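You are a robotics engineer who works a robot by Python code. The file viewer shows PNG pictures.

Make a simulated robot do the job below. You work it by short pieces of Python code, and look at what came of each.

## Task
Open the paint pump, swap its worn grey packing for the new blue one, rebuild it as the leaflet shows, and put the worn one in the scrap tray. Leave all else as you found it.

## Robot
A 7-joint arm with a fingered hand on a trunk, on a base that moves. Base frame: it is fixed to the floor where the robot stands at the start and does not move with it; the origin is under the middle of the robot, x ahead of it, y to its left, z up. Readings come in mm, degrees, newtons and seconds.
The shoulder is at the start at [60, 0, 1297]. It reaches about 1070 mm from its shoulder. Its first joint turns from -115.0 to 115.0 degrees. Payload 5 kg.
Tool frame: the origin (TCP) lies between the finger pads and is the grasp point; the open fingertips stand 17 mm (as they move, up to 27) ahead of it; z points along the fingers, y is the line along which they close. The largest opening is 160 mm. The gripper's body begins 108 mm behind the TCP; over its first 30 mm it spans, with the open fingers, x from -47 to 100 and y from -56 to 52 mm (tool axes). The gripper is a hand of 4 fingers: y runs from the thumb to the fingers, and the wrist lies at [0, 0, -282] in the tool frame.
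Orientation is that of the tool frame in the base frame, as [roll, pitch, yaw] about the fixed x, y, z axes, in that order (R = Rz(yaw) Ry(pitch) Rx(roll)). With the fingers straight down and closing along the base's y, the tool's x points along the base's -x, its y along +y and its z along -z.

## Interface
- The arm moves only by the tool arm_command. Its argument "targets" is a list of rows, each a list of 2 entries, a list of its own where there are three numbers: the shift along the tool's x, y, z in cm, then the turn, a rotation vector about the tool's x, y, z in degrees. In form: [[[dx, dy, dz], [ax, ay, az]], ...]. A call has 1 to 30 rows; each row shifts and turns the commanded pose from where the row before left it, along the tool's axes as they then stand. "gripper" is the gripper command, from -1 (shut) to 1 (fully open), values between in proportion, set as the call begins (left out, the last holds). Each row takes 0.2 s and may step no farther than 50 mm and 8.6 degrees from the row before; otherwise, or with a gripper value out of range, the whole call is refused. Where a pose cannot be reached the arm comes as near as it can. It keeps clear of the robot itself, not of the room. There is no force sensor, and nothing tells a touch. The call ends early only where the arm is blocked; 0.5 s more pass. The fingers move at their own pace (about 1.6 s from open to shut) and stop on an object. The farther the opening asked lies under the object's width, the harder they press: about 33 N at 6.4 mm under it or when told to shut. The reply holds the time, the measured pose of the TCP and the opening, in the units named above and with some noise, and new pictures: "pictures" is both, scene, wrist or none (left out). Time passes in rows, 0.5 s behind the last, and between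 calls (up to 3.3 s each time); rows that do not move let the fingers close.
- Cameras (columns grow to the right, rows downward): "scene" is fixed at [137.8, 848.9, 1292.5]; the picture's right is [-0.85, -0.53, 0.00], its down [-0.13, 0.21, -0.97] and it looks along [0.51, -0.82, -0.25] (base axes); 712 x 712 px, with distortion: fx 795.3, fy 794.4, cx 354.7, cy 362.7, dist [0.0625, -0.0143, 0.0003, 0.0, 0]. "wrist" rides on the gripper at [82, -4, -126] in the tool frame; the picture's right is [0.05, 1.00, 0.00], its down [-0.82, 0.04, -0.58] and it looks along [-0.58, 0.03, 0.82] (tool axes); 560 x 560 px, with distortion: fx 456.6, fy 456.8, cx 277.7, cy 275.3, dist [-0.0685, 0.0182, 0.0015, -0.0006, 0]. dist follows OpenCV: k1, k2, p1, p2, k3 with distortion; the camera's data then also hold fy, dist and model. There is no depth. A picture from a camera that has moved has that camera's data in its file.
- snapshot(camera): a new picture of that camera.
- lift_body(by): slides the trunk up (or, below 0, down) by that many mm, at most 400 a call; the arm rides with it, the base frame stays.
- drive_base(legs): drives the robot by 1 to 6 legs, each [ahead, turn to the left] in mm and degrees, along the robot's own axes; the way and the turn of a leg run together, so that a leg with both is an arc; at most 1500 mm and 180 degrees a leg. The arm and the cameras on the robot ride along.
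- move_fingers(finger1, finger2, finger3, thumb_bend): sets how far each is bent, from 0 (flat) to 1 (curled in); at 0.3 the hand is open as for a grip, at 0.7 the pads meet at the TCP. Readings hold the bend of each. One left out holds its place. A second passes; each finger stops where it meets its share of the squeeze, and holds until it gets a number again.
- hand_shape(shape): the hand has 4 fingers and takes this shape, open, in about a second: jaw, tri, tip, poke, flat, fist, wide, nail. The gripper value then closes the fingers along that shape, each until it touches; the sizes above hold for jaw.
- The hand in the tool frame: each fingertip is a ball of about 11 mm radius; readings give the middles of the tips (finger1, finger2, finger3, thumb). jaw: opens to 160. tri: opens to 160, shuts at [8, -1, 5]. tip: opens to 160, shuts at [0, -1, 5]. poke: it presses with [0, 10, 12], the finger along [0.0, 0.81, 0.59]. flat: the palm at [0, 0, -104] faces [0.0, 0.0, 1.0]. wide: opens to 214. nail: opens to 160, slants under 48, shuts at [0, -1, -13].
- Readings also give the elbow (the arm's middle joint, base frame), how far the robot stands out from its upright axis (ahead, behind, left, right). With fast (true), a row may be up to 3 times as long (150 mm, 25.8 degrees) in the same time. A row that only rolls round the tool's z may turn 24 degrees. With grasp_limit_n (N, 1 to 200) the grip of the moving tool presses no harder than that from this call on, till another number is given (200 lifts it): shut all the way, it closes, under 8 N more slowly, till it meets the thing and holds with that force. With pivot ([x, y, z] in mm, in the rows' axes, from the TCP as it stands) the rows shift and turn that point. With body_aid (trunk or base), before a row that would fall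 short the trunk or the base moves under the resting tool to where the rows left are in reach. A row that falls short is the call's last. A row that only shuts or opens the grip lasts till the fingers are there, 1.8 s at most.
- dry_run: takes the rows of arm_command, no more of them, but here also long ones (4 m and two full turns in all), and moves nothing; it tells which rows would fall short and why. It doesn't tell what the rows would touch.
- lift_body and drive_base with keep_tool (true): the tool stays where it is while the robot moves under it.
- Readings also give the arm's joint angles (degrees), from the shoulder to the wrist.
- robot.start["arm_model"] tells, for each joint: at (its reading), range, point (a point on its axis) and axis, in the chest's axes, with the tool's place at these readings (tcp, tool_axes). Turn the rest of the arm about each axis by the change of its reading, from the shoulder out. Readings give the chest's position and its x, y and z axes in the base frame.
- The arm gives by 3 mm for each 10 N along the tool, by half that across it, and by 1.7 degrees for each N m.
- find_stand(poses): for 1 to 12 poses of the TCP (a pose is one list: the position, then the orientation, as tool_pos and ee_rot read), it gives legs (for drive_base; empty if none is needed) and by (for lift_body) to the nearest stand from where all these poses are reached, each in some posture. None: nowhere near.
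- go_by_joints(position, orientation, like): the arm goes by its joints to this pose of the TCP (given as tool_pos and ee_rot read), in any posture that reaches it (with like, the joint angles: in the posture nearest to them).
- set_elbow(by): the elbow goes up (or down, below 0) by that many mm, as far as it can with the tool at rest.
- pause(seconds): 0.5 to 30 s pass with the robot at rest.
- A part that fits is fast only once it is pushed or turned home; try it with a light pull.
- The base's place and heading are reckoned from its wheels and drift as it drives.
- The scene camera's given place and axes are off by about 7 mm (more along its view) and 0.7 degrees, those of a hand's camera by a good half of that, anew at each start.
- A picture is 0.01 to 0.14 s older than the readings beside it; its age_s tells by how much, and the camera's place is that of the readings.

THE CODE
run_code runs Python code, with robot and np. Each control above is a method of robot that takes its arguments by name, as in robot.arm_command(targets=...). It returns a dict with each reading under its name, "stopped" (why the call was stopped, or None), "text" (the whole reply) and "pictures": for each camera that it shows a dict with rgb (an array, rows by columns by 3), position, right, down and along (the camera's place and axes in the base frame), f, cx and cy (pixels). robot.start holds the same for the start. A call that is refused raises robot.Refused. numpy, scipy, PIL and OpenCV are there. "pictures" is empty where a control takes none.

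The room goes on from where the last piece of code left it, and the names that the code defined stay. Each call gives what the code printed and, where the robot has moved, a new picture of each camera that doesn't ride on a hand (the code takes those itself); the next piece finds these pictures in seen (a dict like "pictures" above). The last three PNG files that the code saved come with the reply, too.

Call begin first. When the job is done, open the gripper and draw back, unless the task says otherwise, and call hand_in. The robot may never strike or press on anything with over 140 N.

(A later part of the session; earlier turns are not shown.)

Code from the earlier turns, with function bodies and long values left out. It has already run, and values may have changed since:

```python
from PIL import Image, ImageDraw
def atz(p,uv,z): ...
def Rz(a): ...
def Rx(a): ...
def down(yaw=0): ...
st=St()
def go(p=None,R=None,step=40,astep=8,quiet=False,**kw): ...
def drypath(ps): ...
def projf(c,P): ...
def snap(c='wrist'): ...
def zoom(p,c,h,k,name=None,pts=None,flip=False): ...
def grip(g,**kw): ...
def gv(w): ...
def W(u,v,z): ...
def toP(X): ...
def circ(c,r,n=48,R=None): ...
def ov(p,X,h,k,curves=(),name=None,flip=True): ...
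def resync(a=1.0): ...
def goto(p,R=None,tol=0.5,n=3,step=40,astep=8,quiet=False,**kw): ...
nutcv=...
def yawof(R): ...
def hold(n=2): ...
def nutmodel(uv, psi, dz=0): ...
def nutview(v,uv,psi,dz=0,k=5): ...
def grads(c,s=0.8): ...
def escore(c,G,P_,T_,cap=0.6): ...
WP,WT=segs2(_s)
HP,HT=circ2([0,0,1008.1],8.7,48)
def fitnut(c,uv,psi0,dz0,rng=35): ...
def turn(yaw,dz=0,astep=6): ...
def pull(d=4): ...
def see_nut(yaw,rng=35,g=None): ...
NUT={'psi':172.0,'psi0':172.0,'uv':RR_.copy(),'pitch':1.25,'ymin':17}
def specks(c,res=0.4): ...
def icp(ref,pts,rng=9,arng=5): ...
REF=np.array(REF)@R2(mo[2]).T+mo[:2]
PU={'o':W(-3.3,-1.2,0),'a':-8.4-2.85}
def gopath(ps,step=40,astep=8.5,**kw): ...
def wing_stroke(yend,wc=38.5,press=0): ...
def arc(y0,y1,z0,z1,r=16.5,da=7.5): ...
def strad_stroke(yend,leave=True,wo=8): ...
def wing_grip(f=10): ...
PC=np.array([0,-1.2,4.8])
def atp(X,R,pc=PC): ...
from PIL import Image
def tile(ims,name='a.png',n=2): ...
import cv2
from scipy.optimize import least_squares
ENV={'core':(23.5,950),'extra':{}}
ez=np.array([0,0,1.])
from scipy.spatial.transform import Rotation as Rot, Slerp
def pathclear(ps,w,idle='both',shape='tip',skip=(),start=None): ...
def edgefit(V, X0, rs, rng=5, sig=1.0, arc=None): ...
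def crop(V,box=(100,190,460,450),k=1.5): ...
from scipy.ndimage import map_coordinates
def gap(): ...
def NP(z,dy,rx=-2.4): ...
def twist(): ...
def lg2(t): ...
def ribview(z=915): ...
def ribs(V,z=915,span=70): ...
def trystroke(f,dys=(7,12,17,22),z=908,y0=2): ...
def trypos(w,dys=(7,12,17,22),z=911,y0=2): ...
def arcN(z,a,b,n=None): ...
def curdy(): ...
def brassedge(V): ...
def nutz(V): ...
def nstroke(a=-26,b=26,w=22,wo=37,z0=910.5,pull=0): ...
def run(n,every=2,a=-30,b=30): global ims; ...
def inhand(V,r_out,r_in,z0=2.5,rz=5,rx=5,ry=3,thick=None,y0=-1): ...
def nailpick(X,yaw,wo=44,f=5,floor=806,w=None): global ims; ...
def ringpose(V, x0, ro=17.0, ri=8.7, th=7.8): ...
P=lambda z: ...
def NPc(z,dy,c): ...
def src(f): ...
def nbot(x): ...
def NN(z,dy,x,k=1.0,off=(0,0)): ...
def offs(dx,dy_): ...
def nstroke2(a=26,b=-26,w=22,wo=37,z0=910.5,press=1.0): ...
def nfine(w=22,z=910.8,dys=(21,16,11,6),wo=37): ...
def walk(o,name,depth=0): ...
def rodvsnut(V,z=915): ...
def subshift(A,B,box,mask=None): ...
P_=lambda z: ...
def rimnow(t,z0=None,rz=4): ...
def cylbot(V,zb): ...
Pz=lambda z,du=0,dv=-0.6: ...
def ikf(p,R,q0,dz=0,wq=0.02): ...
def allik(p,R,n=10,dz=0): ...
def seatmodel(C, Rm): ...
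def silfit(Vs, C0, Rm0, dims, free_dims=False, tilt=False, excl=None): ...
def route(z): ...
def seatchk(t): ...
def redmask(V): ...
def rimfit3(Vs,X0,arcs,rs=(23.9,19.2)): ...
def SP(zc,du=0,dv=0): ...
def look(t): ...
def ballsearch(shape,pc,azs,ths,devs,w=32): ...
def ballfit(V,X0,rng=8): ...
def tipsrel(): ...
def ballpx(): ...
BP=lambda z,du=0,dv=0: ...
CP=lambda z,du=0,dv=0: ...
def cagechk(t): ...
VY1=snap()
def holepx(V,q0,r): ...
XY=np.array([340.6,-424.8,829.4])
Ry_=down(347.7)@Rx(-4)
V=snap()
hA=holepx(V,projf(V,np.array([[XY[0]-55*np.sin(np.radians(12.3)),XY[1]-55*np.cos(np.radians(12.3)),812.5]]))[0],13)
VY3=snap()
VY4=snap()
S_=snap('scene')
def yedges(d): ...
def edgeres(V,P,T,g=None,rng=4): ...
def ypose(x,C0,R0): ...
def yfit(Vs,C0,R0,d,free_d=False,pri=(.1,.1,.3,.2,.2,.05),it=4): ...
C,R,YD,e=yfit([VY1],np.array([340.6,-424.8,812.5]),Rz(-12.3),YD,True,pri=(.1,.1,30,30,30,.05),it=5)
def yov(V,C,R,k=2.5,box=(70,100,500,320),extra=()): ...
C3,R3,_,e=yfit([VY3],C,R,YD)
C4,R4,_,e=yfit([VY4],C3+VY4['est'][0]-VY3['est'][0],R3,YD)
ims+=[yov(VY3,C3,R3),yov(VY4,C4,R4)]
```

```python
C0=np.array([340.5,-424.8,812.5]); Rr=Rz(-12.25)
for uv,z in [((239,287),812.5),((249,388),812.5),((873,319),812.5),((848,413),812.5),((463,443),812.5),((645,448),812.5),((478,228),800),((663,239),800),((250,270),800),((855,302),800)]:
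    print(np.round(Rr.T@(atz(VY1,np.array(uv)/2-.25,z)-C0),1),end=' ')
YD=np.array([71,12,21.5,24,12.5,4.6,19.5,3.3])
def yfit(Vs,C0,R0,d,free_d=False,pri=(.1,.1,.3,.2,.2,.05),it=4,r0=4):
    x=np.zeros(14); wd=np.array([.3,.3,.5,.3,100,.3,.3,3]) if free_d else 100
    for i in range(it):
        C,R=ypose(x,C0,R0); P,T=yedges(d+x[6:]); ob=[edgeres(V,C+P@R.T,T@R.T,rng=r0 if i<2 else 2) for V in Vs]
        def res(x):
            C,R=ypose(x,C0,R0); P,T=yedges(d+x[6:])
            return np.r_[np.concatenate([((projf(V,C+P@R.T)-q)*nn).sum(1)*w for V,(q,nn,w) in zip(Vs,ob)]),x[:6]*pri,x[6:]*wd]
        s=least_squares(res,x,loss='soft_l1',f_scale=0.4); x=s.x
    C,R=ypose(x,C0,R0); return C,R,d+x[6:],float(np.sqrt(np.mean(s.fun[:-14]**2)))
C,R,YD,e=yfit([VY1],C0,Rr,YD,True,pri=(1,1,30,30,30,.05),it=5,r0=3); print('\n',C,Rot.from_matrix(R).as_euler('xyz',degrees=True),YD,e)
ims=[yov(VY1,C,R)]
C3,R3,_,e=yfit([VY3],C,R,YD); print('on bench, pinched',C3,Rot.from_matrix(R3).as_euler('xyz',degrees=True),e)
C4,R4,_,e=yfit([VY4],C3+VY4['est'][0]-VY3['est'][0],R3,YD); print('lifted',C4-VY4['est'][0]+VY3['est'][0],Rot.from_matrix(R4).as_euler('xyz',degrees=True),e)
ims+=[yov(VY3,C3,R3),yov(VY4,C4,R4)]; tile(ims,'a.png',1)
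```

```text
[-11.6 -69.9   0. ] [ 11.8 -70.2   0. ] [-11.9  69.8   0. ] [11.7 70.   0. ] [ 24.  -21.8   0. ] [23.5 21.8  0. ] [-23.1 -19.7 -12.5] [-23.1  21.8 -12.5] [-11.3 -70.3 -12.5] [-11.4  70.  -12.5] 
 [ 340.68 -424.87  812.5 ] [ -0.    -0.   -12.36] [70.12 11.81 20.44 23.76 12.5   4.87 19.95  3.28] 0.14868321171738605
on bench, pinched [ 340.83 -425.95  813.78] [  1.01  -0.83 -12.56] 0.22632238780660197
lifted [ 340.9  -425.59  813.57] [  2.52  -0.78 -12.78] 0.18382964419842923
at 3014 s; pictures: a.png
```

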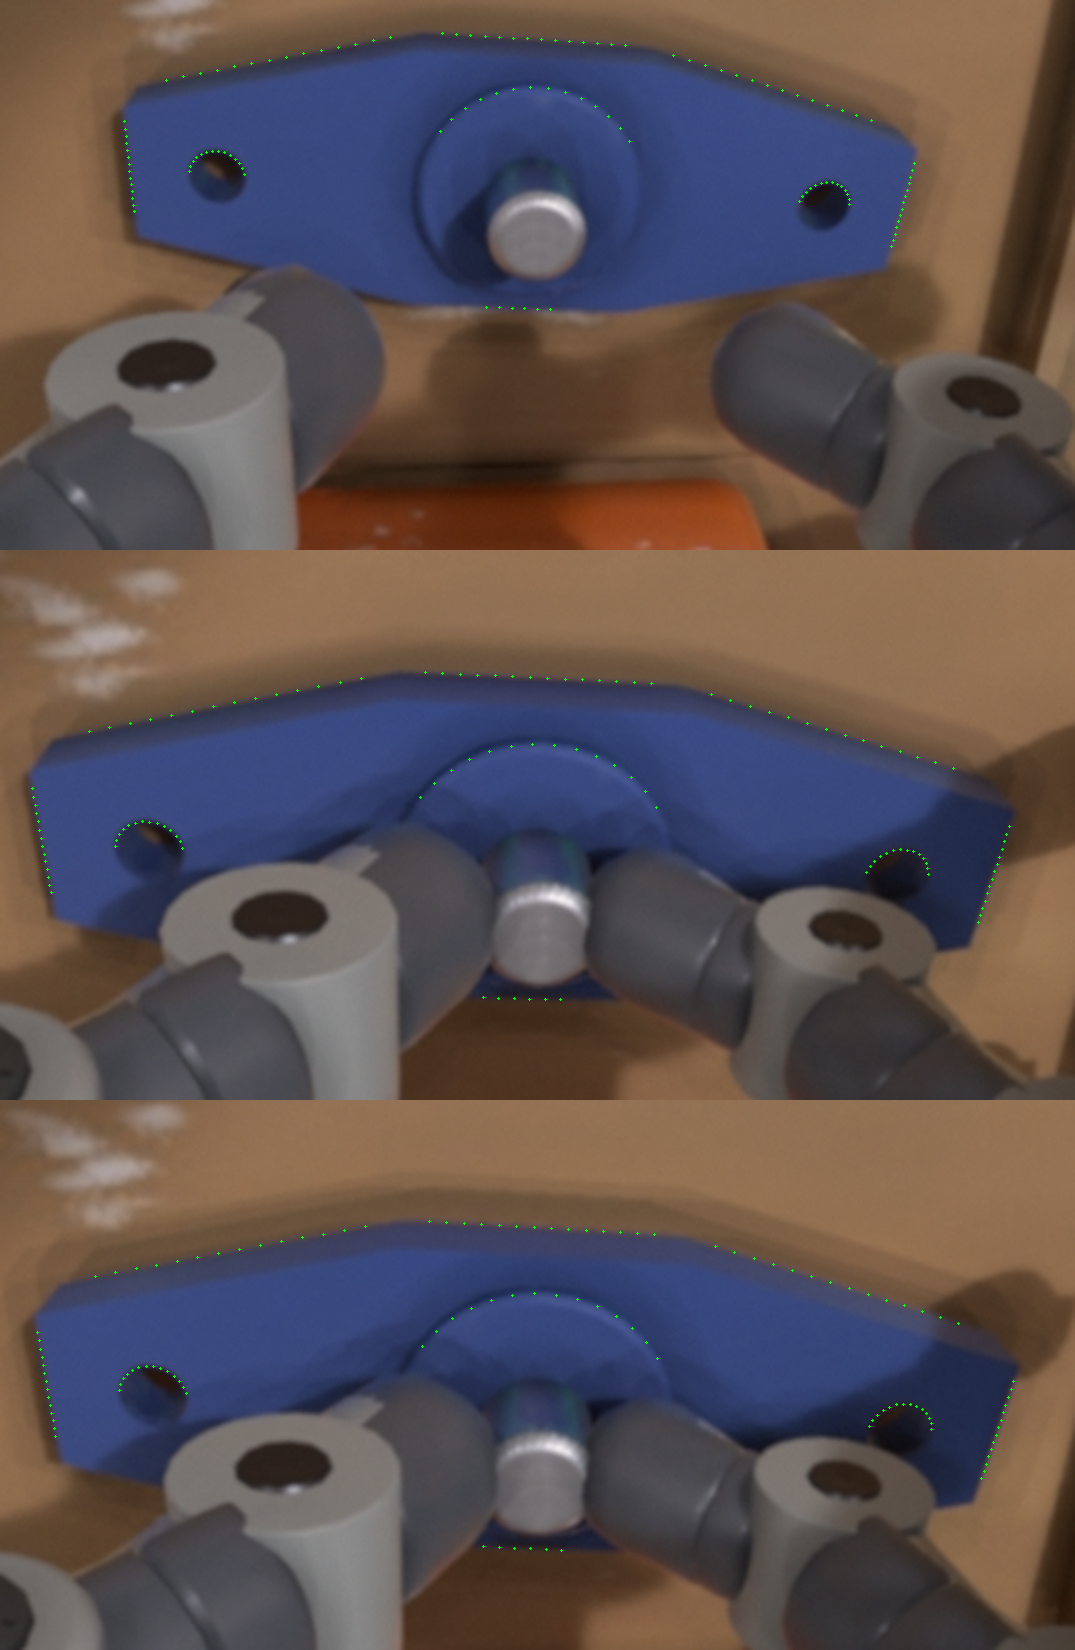

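```python
YT=dict(c=VY4['est'][1].T@(C4-VY4['est'][0]),R=VY4['est'][1].T@R4)
def ymeas(t='',V=None):
    V=V or snap(); e,eR=V['est']; C,R,_,er=yfit([V],e+eR@YT['c'],eR@YT['R'],YD)
    YT['c']=eR.T@(C-e); YT['R']=eR.T@R; H=[toP(C+R@np.array([0,s*55,-12.5])) for s in (1,-1)]
    print(t,'tool c',np.round(YT['c'],1),'rpy',np.round(Rot.from_matrix(Rz(-PU['a'])@R).as_euler('xyz',degrees=True),1),'holes(bottom) L',np.round(H[0],1),'R',np.round(H[1],1),'err %.2f gap %.1f'%(er,gap()),'e-p',np.round(st.e-st.p,1)); return V,C,R
def YPz(zb,du=0,dv=0,da=0,roll=0):
    Rw=Rz(PU['a']+da)@Rx(roll); R=Rw@YT['R'].T; return W(du,dv,zb+12.5)-R@YT['c'],R
go(st.p+ez*50,Ry_,step=10,quiet=True); ymeas('50')
ps=[(np.array([400,-440,980.]),Ry_),YPz(1022,-150),YPz(1022,-75)]
print(pathclear(ps,12)); assert drypath(ps+[YPz(1022),YPz(986)])
gopath(ps[:1],step=14,astep=4); ymeas('a'); assert gap()>9
gopath(ps[1:],step=14,astep=4); hold(2); V,C,R=ymeas('b'); VY5=V
print(icp(REF,specks(V),4,3))
tile([Image.fromarray(V['rgb']).resize((1120,1120),Image.BICUBIC)],'a.png',1)
```

```text
50 tool c [ 0.4 -2.1 20.8] rpy [  2.7  -1.3 -10. ] holes(bottom) L [-337.5   92.2  863.8] R [-356.6  -16.1  858.7] err 0.38 gap 11.8 e-p [-0.9  0.5  1. ]
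[(72.6, 'bench', 'th_nail'), (119.8, 'rodL', 'idle-30_tip'), (59.9, 'rodL', 'idle-30_tip')]
every row is in reach

a tool c [ 0.5 -2.  20.9] rpy [  2.5  -0.6 -10.2] holes(bottom) L [-278.2   79.2  947.9] R [-297.6  -29.   943.1] err 0.31 gap 11.8 e-p [-0.6 -0.1 -1.1]
b tool c [ 0.3 -1.8 21.1] rpy [ 0.1 -0.1  0.2] holes(bottom) L [ -74.8   55.6 1024.9] R [ -74.4  -54.4 1024.7] err 0.37 gap 11.8 e-p [0.2 0.3 3.2]
(array([-0.16,  1.12,  0.07]), 27)
at 3022 s; pictures: scene, a.png
```

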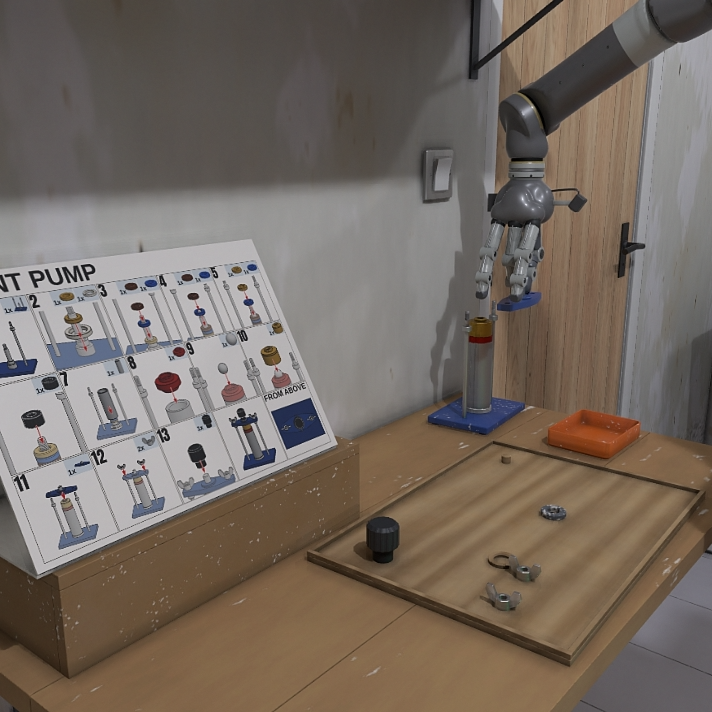

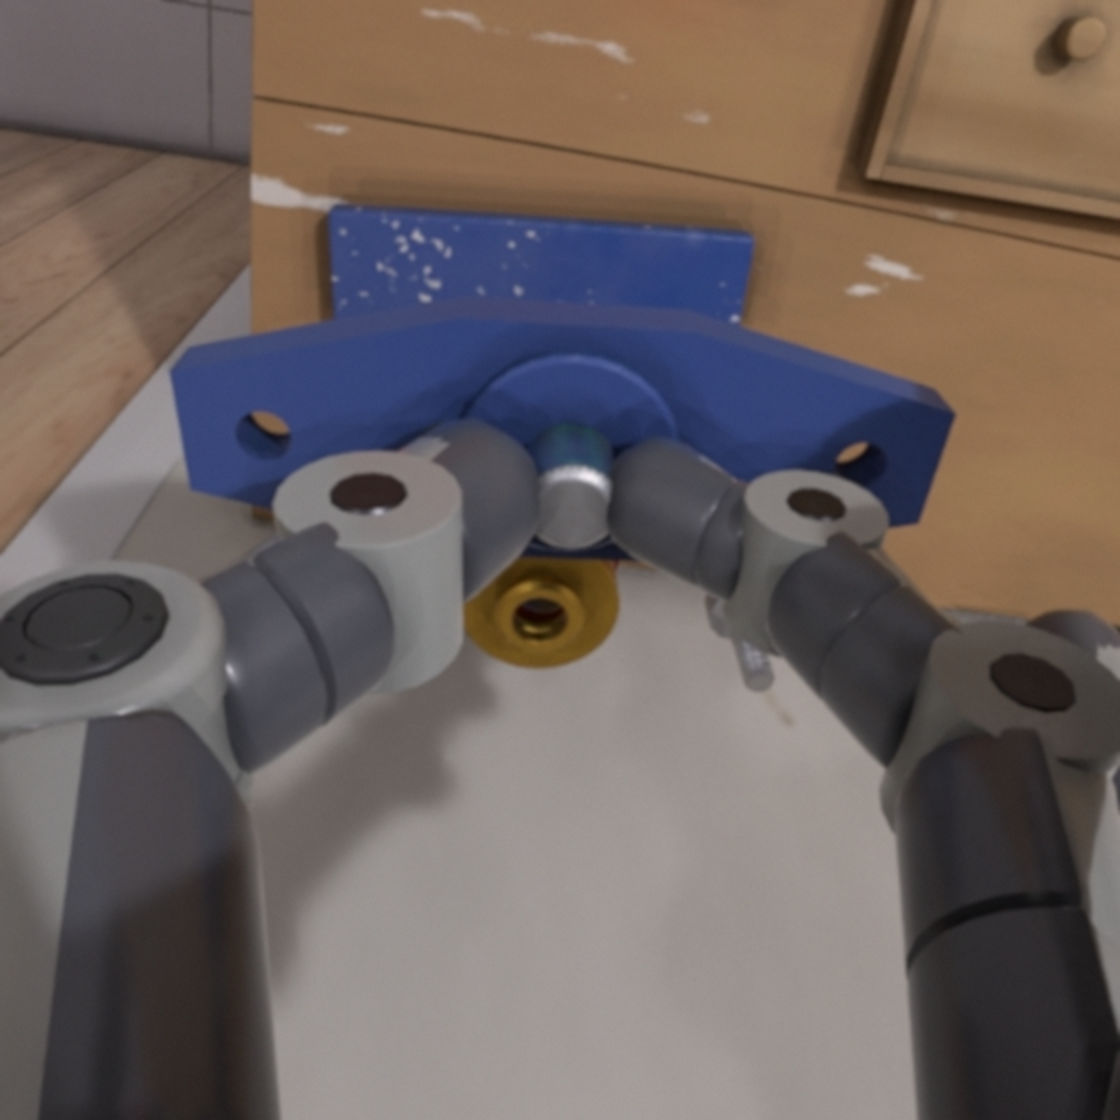

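```python
resync(0.9); ps=[YPz(1036,-30),YPz(1040,10)]; print(pathclear(ps,12)); gopath(ps,step=12,astep=4); hold(2)
V,C,R=ymeas('over'); VY6=V; print(icp(REF,specks(V),4,3))
ims=[]; RT={}
for s in (1,-1):
    Xt,sc_=edgefit(V,W(0,55*s,1014),[(3.0,0),(4.0,-1.2)],rng=3,sig=0.6); Xc_,_=edgefit(V,W(0,55*s,987),[(8.6,0)],rng=3,arc=(80,280),sig=0.6); RT[s]=toP(Xt)
    print(s,np.round(toP(Xt),1),np.round(toP(Xc_),1))
    ims.append(ov(V,W(0,55*s,1003),40,8,[circ(Xt,3,24),circ(Xc_,8.6,32)],flip=False))
tile(ims+[Image.fromarray(V['rgb'])],'a.png',3)
```

```text
[(51.8, 'rodR', 'th_nail'), (29.5, 'wall', 'box')]
over tool c [ 0.3 -1.8 21.1] rpy [0.1 0.  0.1] holes(bottom) L [   8.7   56.4 1039.3] R [   8.9  -53.6 1039. ] err 0.37 gap 11.8 e-p [-1.2  1.3 -0.8]
(array([-1.81,  2.34,  0.02]), 38)
1 [  -2.6   56.4 1014. ] [ -1.5  57.1 987. ]
-1 [  -1.2  -53.6 1014. ] [ -1.5 -53.3 987. ]
at 3024 s; pictures: scene, a.png
```

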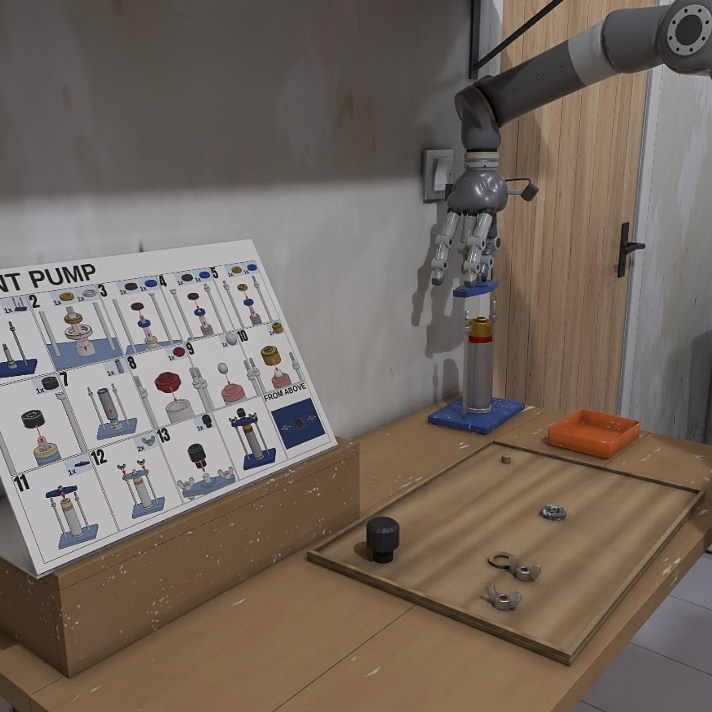

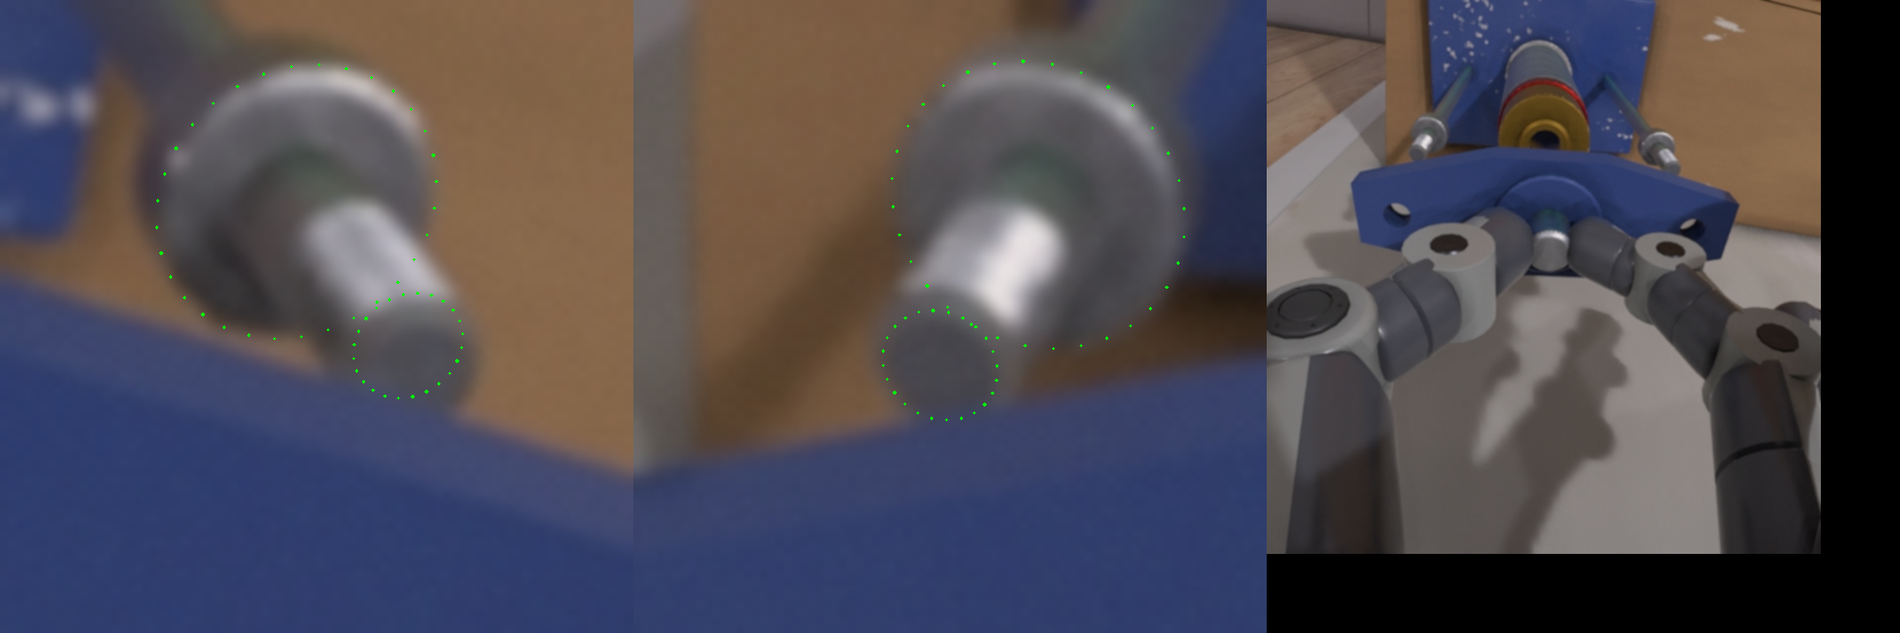

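```python
def yalign(t):
    V,C,R=ymeas(t); ic,n=icp(REF,specks(V),4,3); cols=[toP(edgefit(V,W(ic[0]+.4,55*s+ic[1]-.6,987),[(8.6,0)],rng=2.5,arc=(125,235),sig=0.6)[0]) for s in (1,-1)]
    Hc=toP(C+R@np.array([0,0,-12.5])); print('    icp',ic,n,'collars',np.round(cols[0][:2],1),np.round(cols[1][:2],1),'centre',np.round(Hc,1)); return V,C,R,ic,cols,Hc
goto(*YPz(1019,-1.4,1.7),step=7,quiet=True,tol=0.35); V,C,R,ic,cols,Hc=yalign('1019')
S_=snap('scene')
tile([yov(V,C,R,2.5,(70,60,500,320),[circ(W(*c[:2],987),8.6) for c in cols]),zoom(S_,projf(S_,W(0,0,1010)[None])[0],32,10)],'a.png',2)
```

```text
1019 tool c [ 0.3 -1.8 21.1] rpy [0.1 0.1 0.1] holes(bottom) L [  -1.5   57.1 1018.7] R [  -1.2  -52.9 1018.5] err 0.35 gap 11.8 e-p [ 0.1  0.4 -0.4]
    icp [-1.33  1.52  0.03] 45 collars [-1.2 56.4] [ -1.2 -54. ] centre [  -1.4    2.1 1018.6]
at 3027 s; pictures: scene, a.png
```

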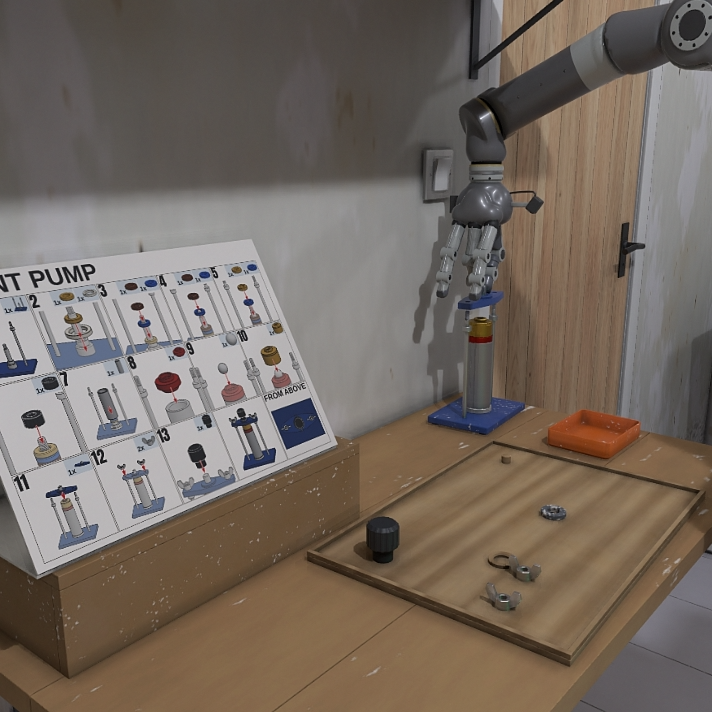

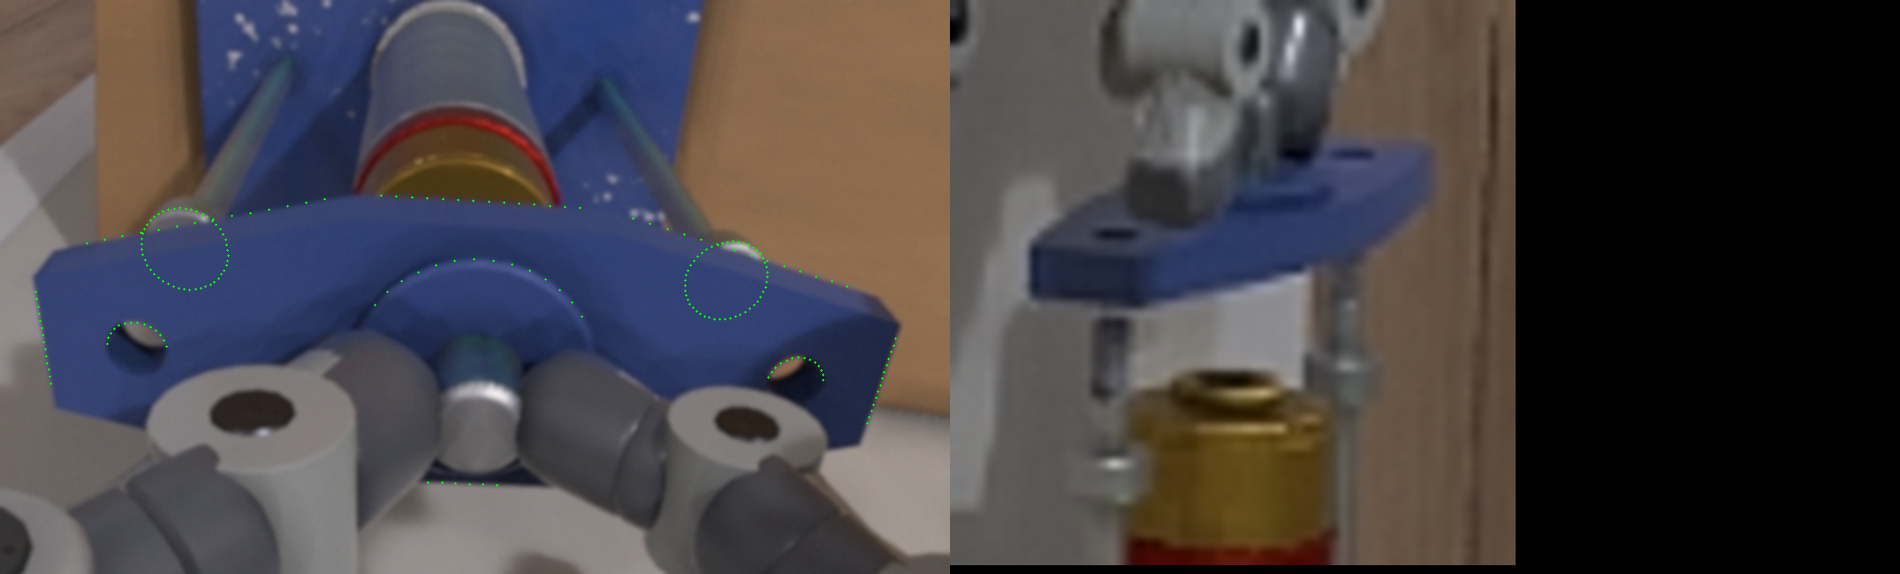

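```python
ims=[]
pY=st.p+(W(0.2,-0.9,0)-W(0,0,0)); RY=st.R.copy(); zb0=Hc[2]+ (st.p-st.e)[2]
go(pY-ez*2.5,RY,quiet=True); V,C,R,ic,cols,Hc=yalign('1016')
for dz in (5,7.5,10,13):
    go(pY-ez*dz,RY,quiet=True); V,C,R=ymeas('dz%.1f'%dz); ims.append(crop(V,(70,120,500,300),2))
    if (st.e-st.p)[2]>1.5 or abs(Rot.from_matrix(Rz(-PU['a'])@R).as_euler('xyz',degrees=True)[0])>1.5: break
tile(ims,'a.png',2)
```

```text
1016 tool c [ 0.3 -1.8 21.1] rpy [0.2 0.1 0.2] holes(bottom) L [  -1.    55.7 1016. ] R [  -0.7  -54.3 1015.7] err 0.30 gap 11.8 e-p [ 0.4 -0.3 -0.7]
    icp [-1.54  1.34  0.07] 45 collars [-1.5 56. ] [ -1.3 -54.6] centre [  -0.9    0.7 1015.9]
dz5.0 tool c [ 0.3 -1.6 21.2] rpy [0.1 0.2 0.1] holes(bottom) L [  -0.6   56.2 1014.2] R [  -0.3  -53.8 1014.1] err 0.42 gap 11.8 e-p [0.8 0.1 0.2]
dz7.5 tool c [ 0.3 -1.6 21.1] rpy [0.  0.2 0.2] holes(bottom) L [  -1.3   56.7 1011. ] R [  -0.9  -53.3 1010.9] err 0.28 gap 11.8 e-p [ 0.2  0.6 -0.6]
dz10.0 tool c [ 0.3 -1.6 21.1] rpy [-0.1  0.2  0.1] holes(bottom) L [  -1.6   55.5 1009.1] R [  -1.3  -54.5 1009.3] err 0.33 gap 11.8 e-p [-0.2 -0.5  0.2]
dz13.0 tool c [ 0.3 -1.6 21.1] rpy [-0.1  0.2  0. ] holes(bottom) L [  -1.8   55.8 1004.5] R [  -1.8  -54.2 1004.7] err 0.26 gap 11.8 e-p [-0.5 -0.3 -1.4]
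at 3030 s; pictures: scene, a.png
```

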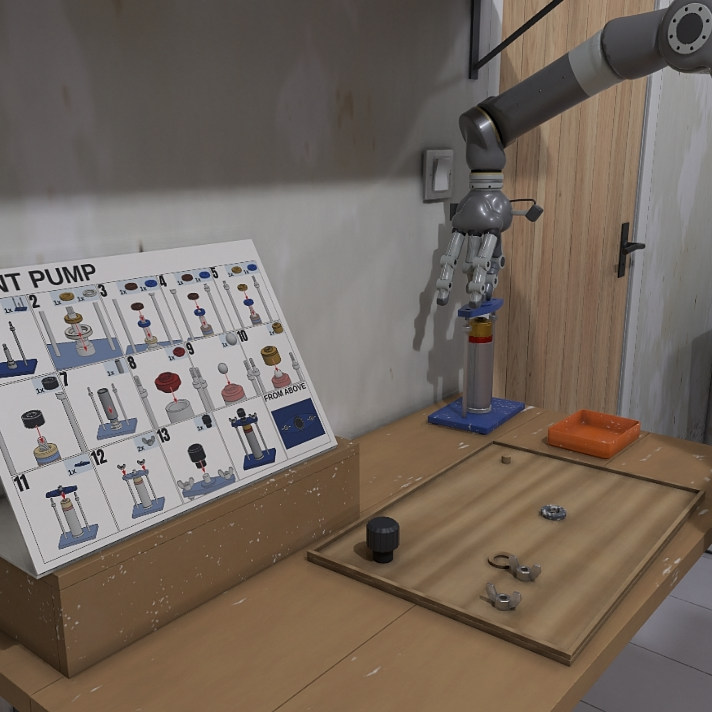

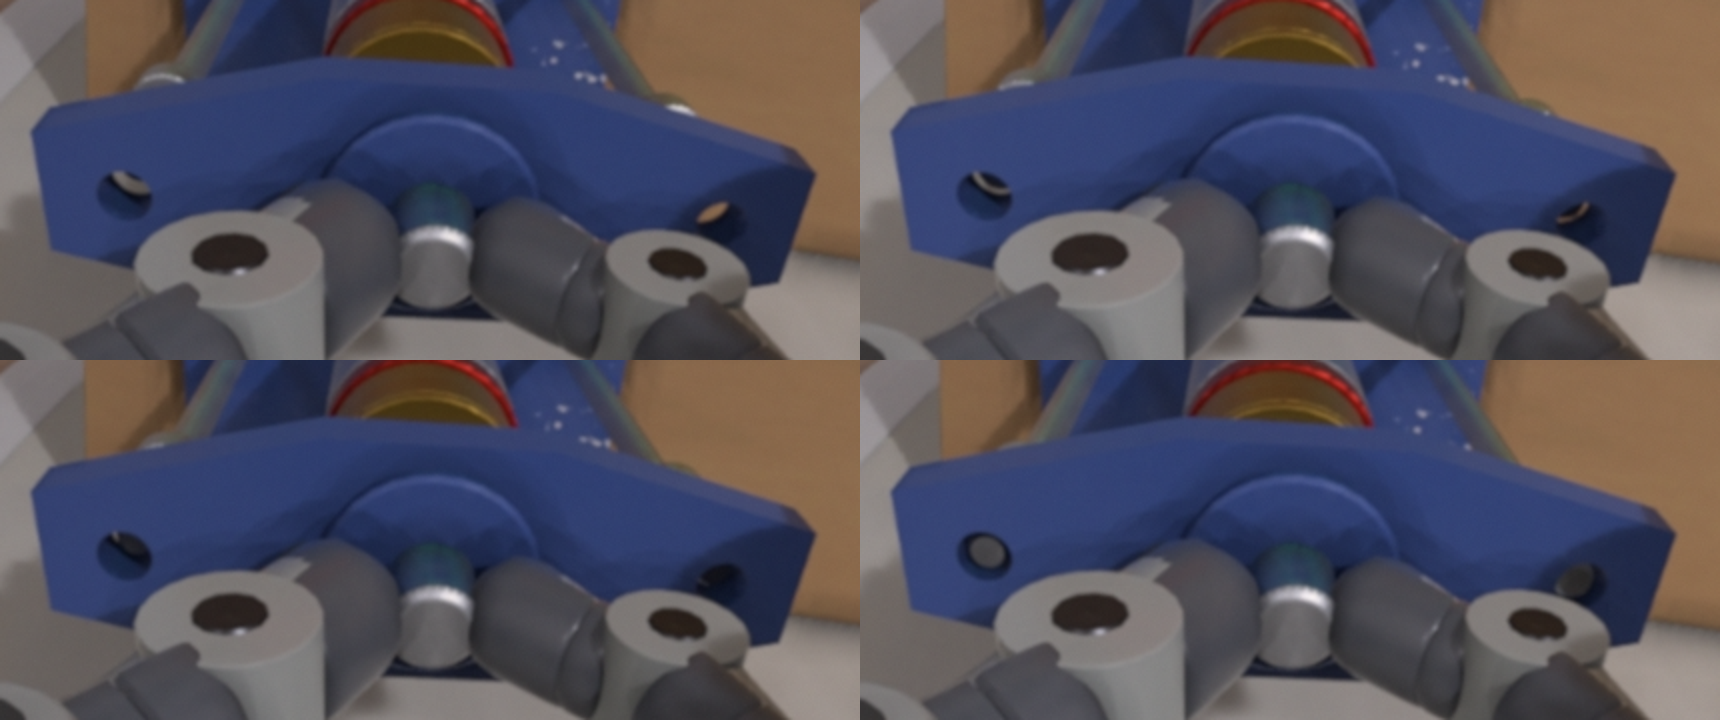

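```python
ims=[]
for dz in (18,23,26,28.5,30.5,32.5,34):
    go(pY-ez*dz,RY,step=3,quiet=True); V,C,R=ymeas('dz%.1f'%dz); ims.append(crop(V,(70,120,500,300),2))
    if (st.e-st.p)[2]>1.6 or abs(Rot.from_matrix(Rz(-PU['a'])@R).as_euler('xyz',degrees=True)[0])>2: break
S_=snap('scene'); ims.append(zoom(S_,projf(S_,W(0,0,990)[None])[0],30,8))
tile(ims[-4:],'a.png',2)
```

```text
dz18.0 tool c [ 0.3 -1.6 21. ] rpy [-0.1  0.3  0.1] holes(bottom) L [  -1.9   56.1 1001.5] R [  -1.7  -53.9 1001.7] err 0.47 gap 11.8 e-p [-0.5  0.1  0.5]
dz23.0 tool c [ 0.1 -1.6 21.1] rpy [-0.2 -0.2 -0. ] holes(bottom) L [ -1.7  55.8 995.3] R [ -1.8 -54.2 995.6] err 0.69 gap 11.8 e-p [-0.9 -0.2 -0.6]
dz26.0 tool c [ 0.1 -1.6 21.1] rpy [ 0. -0.  0.] holes(bottom) L [ -1.8  55.6 993.4] R [ -1.8 -54.4 993.4] err 0.64 gap 11.8 e-p [-0.8 -0.5  0.4]
dz28.5 tool c [ 0.  -1.5 21.1] rpy [-0.  -0.4 -0.1] holes(bottom) L [ -2.6  55.1 990.2] R [ -2.7 -54.9 990.2] err 0.67 gap 11.8 e-p [-1.9 -1.  -0.4]
dz30.5 tool c [ 0.1 -1.5 21.1] rpy [-0.  -0.1 -0. ] holes(bottom) L [ -2.1  55.6 988.2] R [ -2.1 -54.4 988.2] err 0.68 gap 11.8 e-p [-1.2 -0.5 -0.3]
dz32.5 tool c [ 0.1 -1.5 21.1] rpy [-0.1 -0.2 -0. ] holes(bottom) L [ -1.9  55.7 987.1] R [ -1.9 -54.3 987.3] err 0.81 gap 11.8 e-p [-0.9 -0.4  0.7]
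dz34.0 tool c [ 0.1 -1.5 21.1] rpy [-0.1 -0.1  0. ] holes(bottom) L [ -2.1  55.7 986.2] R [ -2.1 -54.3 986.5] err 0.84 gap 11.8 e-p [-1.1 -0.4  1.3]
at 3034 s; pictures: scene, a.png
```

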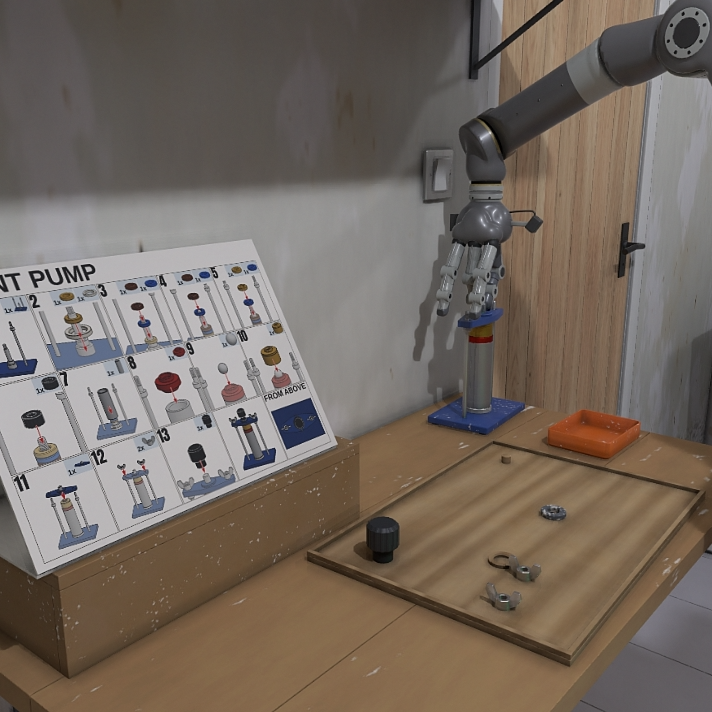

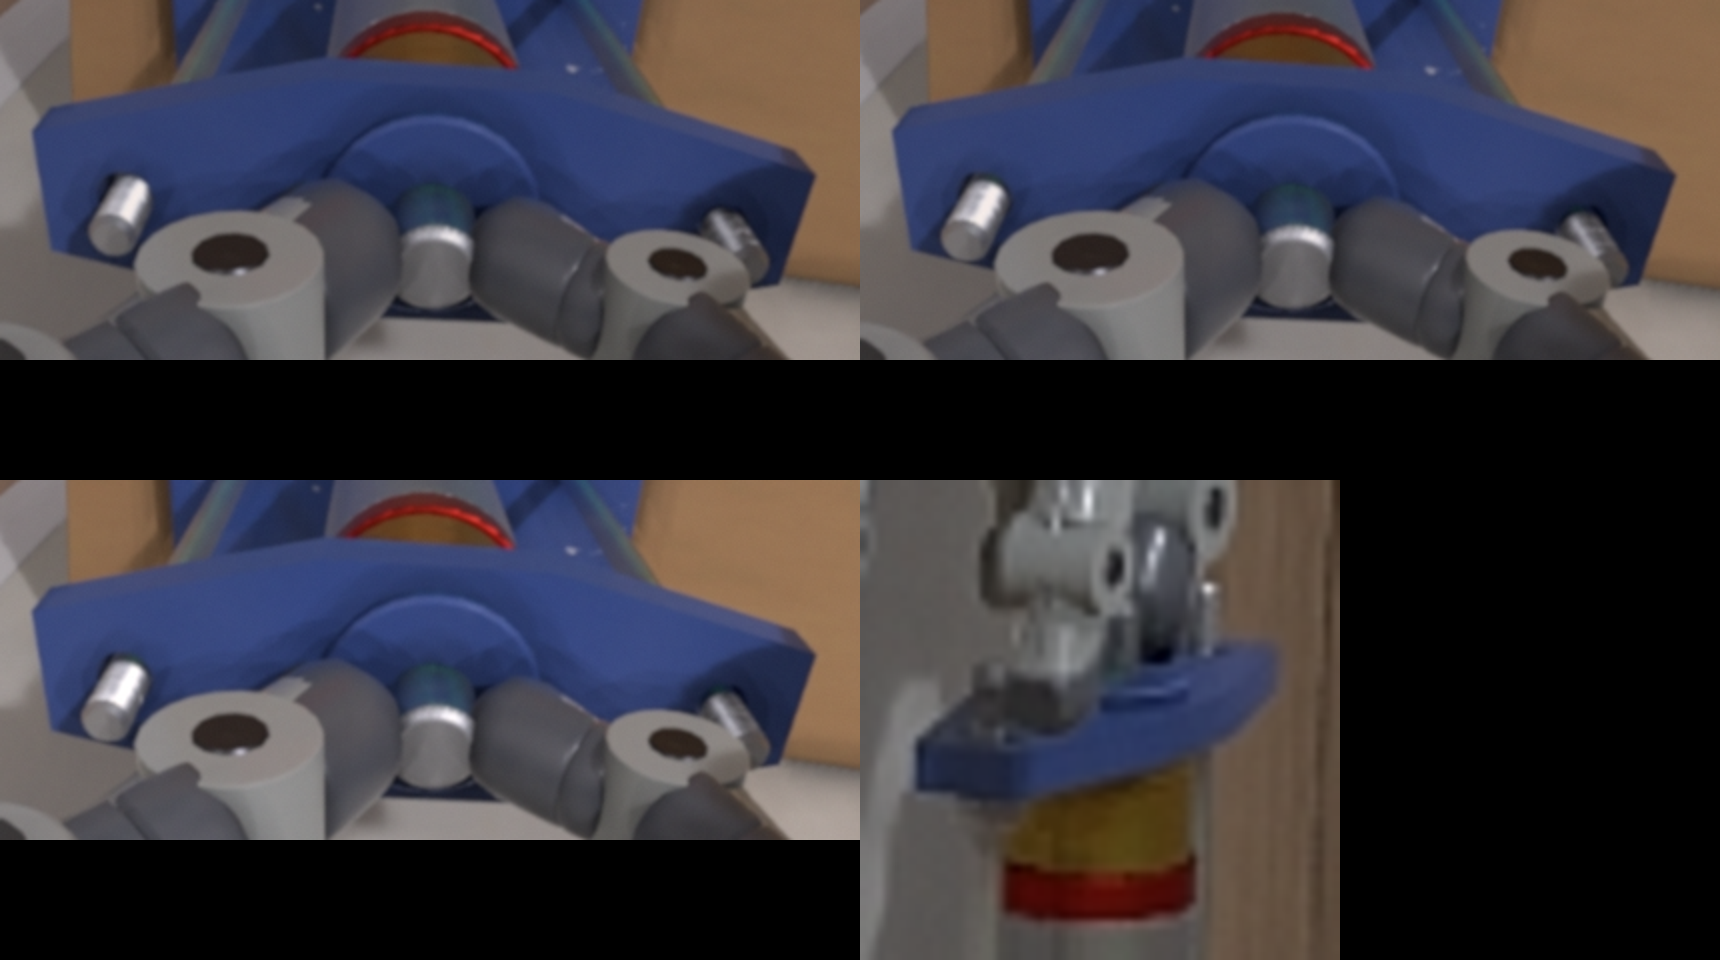

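```python
go(pY-ez*35.5,RY,quiet=True); ymeas('press'); go(pY-ez*33,RY,quiet=True)
grip(gv(24)); hold(1); lg2('open'); go(st.p+ez*40,RY,step=10,quiet=True); hold(1)
V=snap(); VY7=V; C,R,_,e=yfit([V],W(-1.5,1,999),Rz(PU['a']),YD); print(toP(C),Rot.from_matrix(Rz(-PU['a'])@R).as_euler('xyz',degrees=True),e,icp(REF,specks(V),4,3))
S_=snap('scene'); tile([yov(V,C,R,2.2,(70,80,500,320)),zoom(S_,projf(S_,W(0,0,990)[None])[0],30,9)],'a.png',2)
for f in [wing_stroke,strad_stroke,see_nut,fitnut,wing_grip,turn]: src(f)
```

```text
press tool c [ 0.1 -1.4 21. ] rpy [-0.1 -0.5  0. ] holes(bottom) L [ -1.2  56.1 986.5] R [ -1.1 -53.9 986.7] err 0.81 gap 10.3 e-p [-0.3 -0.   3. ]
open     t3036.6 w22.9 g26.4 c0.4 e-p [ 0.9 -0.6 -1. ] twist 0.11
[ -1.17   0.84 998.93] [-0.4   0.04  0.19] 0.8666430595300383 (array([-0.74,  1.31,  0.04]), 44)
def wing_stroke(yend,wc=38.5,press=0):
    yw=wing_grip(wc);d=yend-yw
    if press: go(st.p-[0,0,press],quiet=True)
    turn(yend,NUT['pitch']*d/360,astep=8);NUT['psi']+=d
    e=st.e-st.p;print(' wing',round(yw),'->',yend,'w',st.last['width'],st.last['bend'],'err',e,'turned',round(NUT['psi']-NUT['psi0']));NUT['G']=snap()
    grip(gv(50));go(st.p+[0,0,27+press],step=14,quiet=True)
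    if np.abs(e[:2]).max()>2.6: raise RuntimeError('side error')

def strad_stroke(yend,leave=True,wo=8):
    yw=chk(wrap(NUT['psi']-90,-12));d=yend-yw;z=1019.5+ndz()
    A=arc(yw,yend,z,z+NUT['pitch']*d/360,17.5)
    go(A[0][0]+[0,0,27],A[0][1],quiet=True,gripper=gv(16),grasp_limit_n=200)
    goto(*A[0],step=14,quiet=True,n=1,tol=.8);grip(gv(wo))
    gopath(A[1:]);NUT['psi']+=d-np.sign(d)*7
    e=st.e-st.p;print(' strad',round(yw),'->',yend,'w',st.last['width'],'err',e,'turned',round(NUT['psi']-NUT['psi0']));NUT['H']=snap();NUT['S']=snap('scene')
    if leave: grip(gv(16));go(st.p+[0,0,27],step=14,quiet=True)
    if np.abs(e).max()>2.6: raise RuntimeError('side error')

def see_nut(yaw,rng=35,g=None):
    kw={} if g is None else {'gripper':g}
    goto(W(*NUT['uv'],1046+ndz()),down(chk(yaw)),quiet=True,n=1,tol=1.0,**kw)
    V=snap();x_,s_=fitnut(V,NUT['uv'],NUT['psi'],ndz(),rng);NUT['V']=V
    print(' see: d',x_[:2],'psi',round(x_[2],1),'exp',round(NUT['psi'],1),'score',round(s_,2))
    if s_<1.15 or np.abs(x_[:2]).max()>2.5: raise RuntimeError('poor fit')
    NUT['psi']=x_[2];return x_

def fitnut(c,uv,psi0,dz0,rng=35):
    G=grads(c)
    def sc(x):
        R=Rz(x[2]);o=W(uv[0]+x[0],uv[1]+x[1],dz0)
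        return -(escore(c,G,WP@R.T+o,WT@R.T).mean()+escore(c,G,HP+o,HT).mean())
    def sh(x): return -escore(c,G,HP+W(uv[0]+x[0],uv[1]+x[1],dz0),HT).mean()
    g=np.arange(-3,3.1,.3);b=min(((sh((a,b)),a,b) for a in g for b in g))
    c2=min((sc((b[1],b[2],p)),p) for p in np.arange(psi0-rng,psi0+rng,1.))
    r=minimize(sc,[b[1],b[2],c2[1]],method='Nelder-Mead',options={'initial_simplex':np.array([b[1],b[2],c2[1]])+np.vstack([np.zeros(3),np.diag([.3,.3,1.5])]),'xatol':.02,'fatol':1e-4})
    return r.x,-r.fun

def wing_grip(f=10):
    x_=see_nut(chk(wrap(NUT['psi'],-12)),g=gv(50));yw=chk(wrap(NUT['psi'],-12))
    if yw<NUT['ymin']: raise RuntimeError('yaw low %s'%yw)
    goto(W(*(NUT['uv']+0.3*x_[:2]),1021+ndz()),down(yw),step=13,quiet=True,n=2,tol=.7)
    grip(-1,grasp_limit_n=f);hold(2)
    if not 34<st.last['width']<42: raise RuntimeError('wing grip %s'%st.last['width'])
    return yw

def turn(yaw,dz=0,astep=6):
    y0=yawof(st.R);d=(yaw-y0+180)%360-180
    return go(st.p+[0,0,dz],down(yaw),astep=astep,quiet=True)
at 3038 s; pictures: scene, a.png
```

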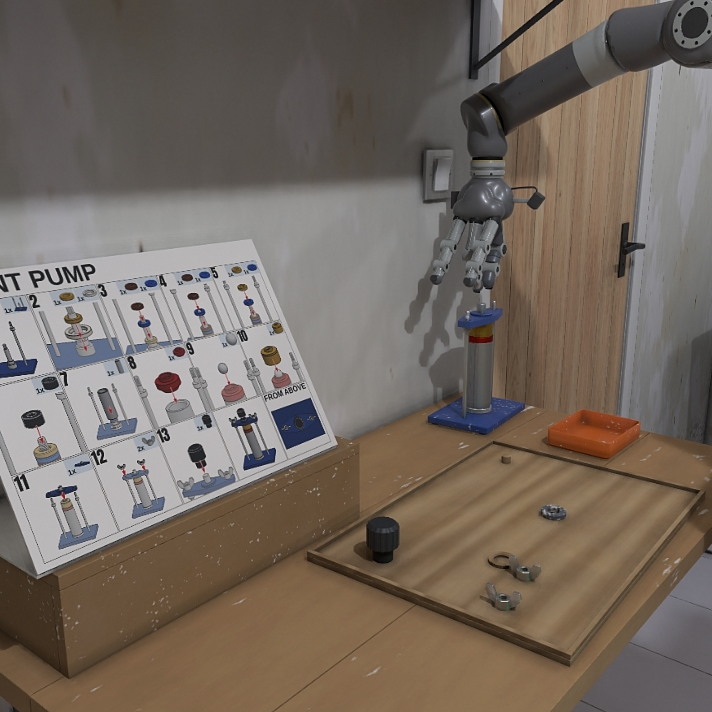

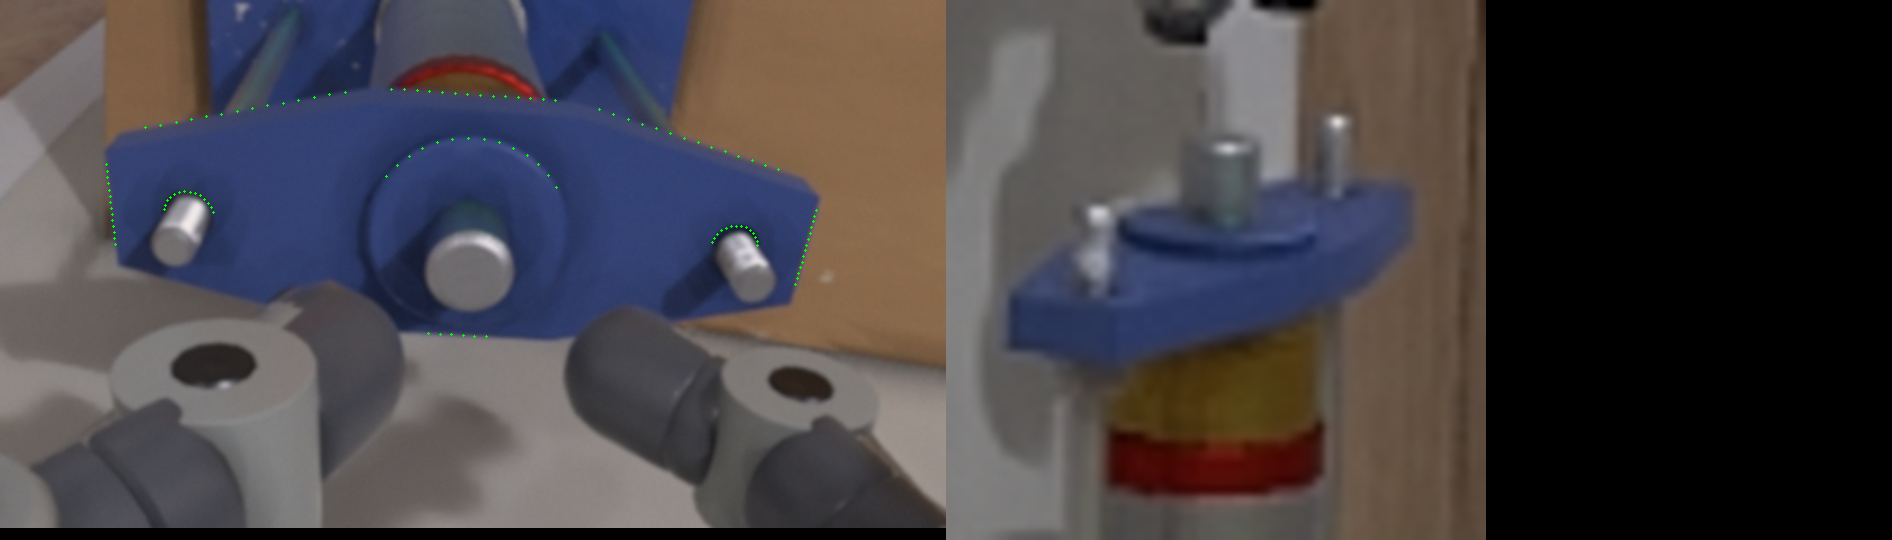

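```python
for k in 'HVGS': globals()['NUT_'+k]=NUT.pop(k)
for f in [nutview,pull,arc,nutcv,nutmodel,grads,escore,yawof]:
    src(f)
print(WP.shape,WP.min(0),WP.max(0),HP.shape,HP.min(0),HP.max(0))
tile([crop(NUT_V,(130,100,450,340),2.2),crop(NUT_G,(130,100,450,340),2.2),crop(NUT_H,(130,100,450,340),2.2)],'a.png',2)
```

```text
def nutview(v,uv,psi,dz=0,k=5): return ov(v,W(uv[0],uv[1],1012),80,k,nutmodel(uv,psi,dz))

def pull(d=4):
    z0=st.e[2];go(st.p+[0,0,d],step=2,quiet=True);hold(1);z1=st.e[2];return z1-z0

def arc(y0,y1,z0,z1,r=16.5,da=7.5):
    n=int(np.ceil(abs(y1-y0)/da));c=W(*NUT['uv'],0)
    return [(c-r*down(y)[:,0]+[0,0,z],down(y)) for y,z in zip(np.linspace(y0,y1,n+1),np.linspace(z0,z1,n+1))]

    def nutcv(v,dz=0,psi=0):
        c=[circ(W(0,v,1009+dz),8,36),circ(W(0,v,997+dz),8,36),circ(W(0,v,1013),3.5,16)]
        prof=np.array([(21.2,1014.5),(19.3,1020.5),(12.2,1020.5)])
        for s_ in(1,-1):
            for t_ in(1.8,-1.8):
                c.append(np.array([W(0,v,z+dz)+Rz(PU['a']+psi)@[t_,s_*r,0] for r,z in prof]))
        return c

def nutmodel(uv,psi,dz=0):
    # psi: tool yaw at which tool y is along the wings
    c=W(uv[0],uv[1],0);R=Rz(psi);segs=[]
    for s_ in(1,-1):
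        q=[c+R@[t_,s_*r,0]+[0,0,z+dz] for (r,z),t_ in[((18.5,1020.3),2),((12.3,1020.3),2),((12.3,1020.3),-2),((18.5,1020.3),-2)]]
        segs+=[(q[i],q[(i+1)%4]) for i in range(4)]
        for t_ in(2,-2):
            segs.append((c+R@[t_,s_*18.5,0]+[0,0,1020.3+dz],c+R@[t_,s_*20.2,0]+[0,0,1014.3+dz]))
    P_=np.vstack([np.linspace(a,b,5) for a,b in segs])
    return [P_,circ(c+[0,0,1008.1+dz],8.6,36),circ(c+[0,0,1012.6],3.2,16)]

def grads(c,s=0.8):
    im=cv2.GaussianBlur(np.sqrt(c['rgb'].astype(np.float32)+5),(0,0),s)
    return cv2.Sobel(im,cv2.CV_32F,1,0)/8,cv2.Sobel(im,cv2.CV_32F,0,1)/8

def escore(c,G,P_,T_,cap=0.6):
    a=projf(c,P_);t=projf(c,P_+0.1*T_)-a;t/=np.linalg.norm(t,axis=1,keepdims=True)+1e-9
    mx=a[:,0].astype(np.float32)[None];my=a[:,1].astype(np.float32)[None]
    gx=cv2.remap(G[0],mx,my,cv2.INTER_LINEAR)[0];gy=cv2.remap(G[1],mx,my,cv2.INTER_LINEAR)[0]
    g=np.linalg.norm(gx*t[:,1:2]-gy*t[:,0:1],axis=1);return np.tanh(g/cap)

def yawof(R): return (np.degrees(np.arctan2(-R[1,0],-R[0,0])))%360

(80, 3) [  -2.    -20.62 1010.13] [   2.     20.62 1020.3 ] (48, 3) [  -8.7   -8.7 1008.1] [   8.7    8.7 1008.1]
at 3038 s; pictures: a.png
```

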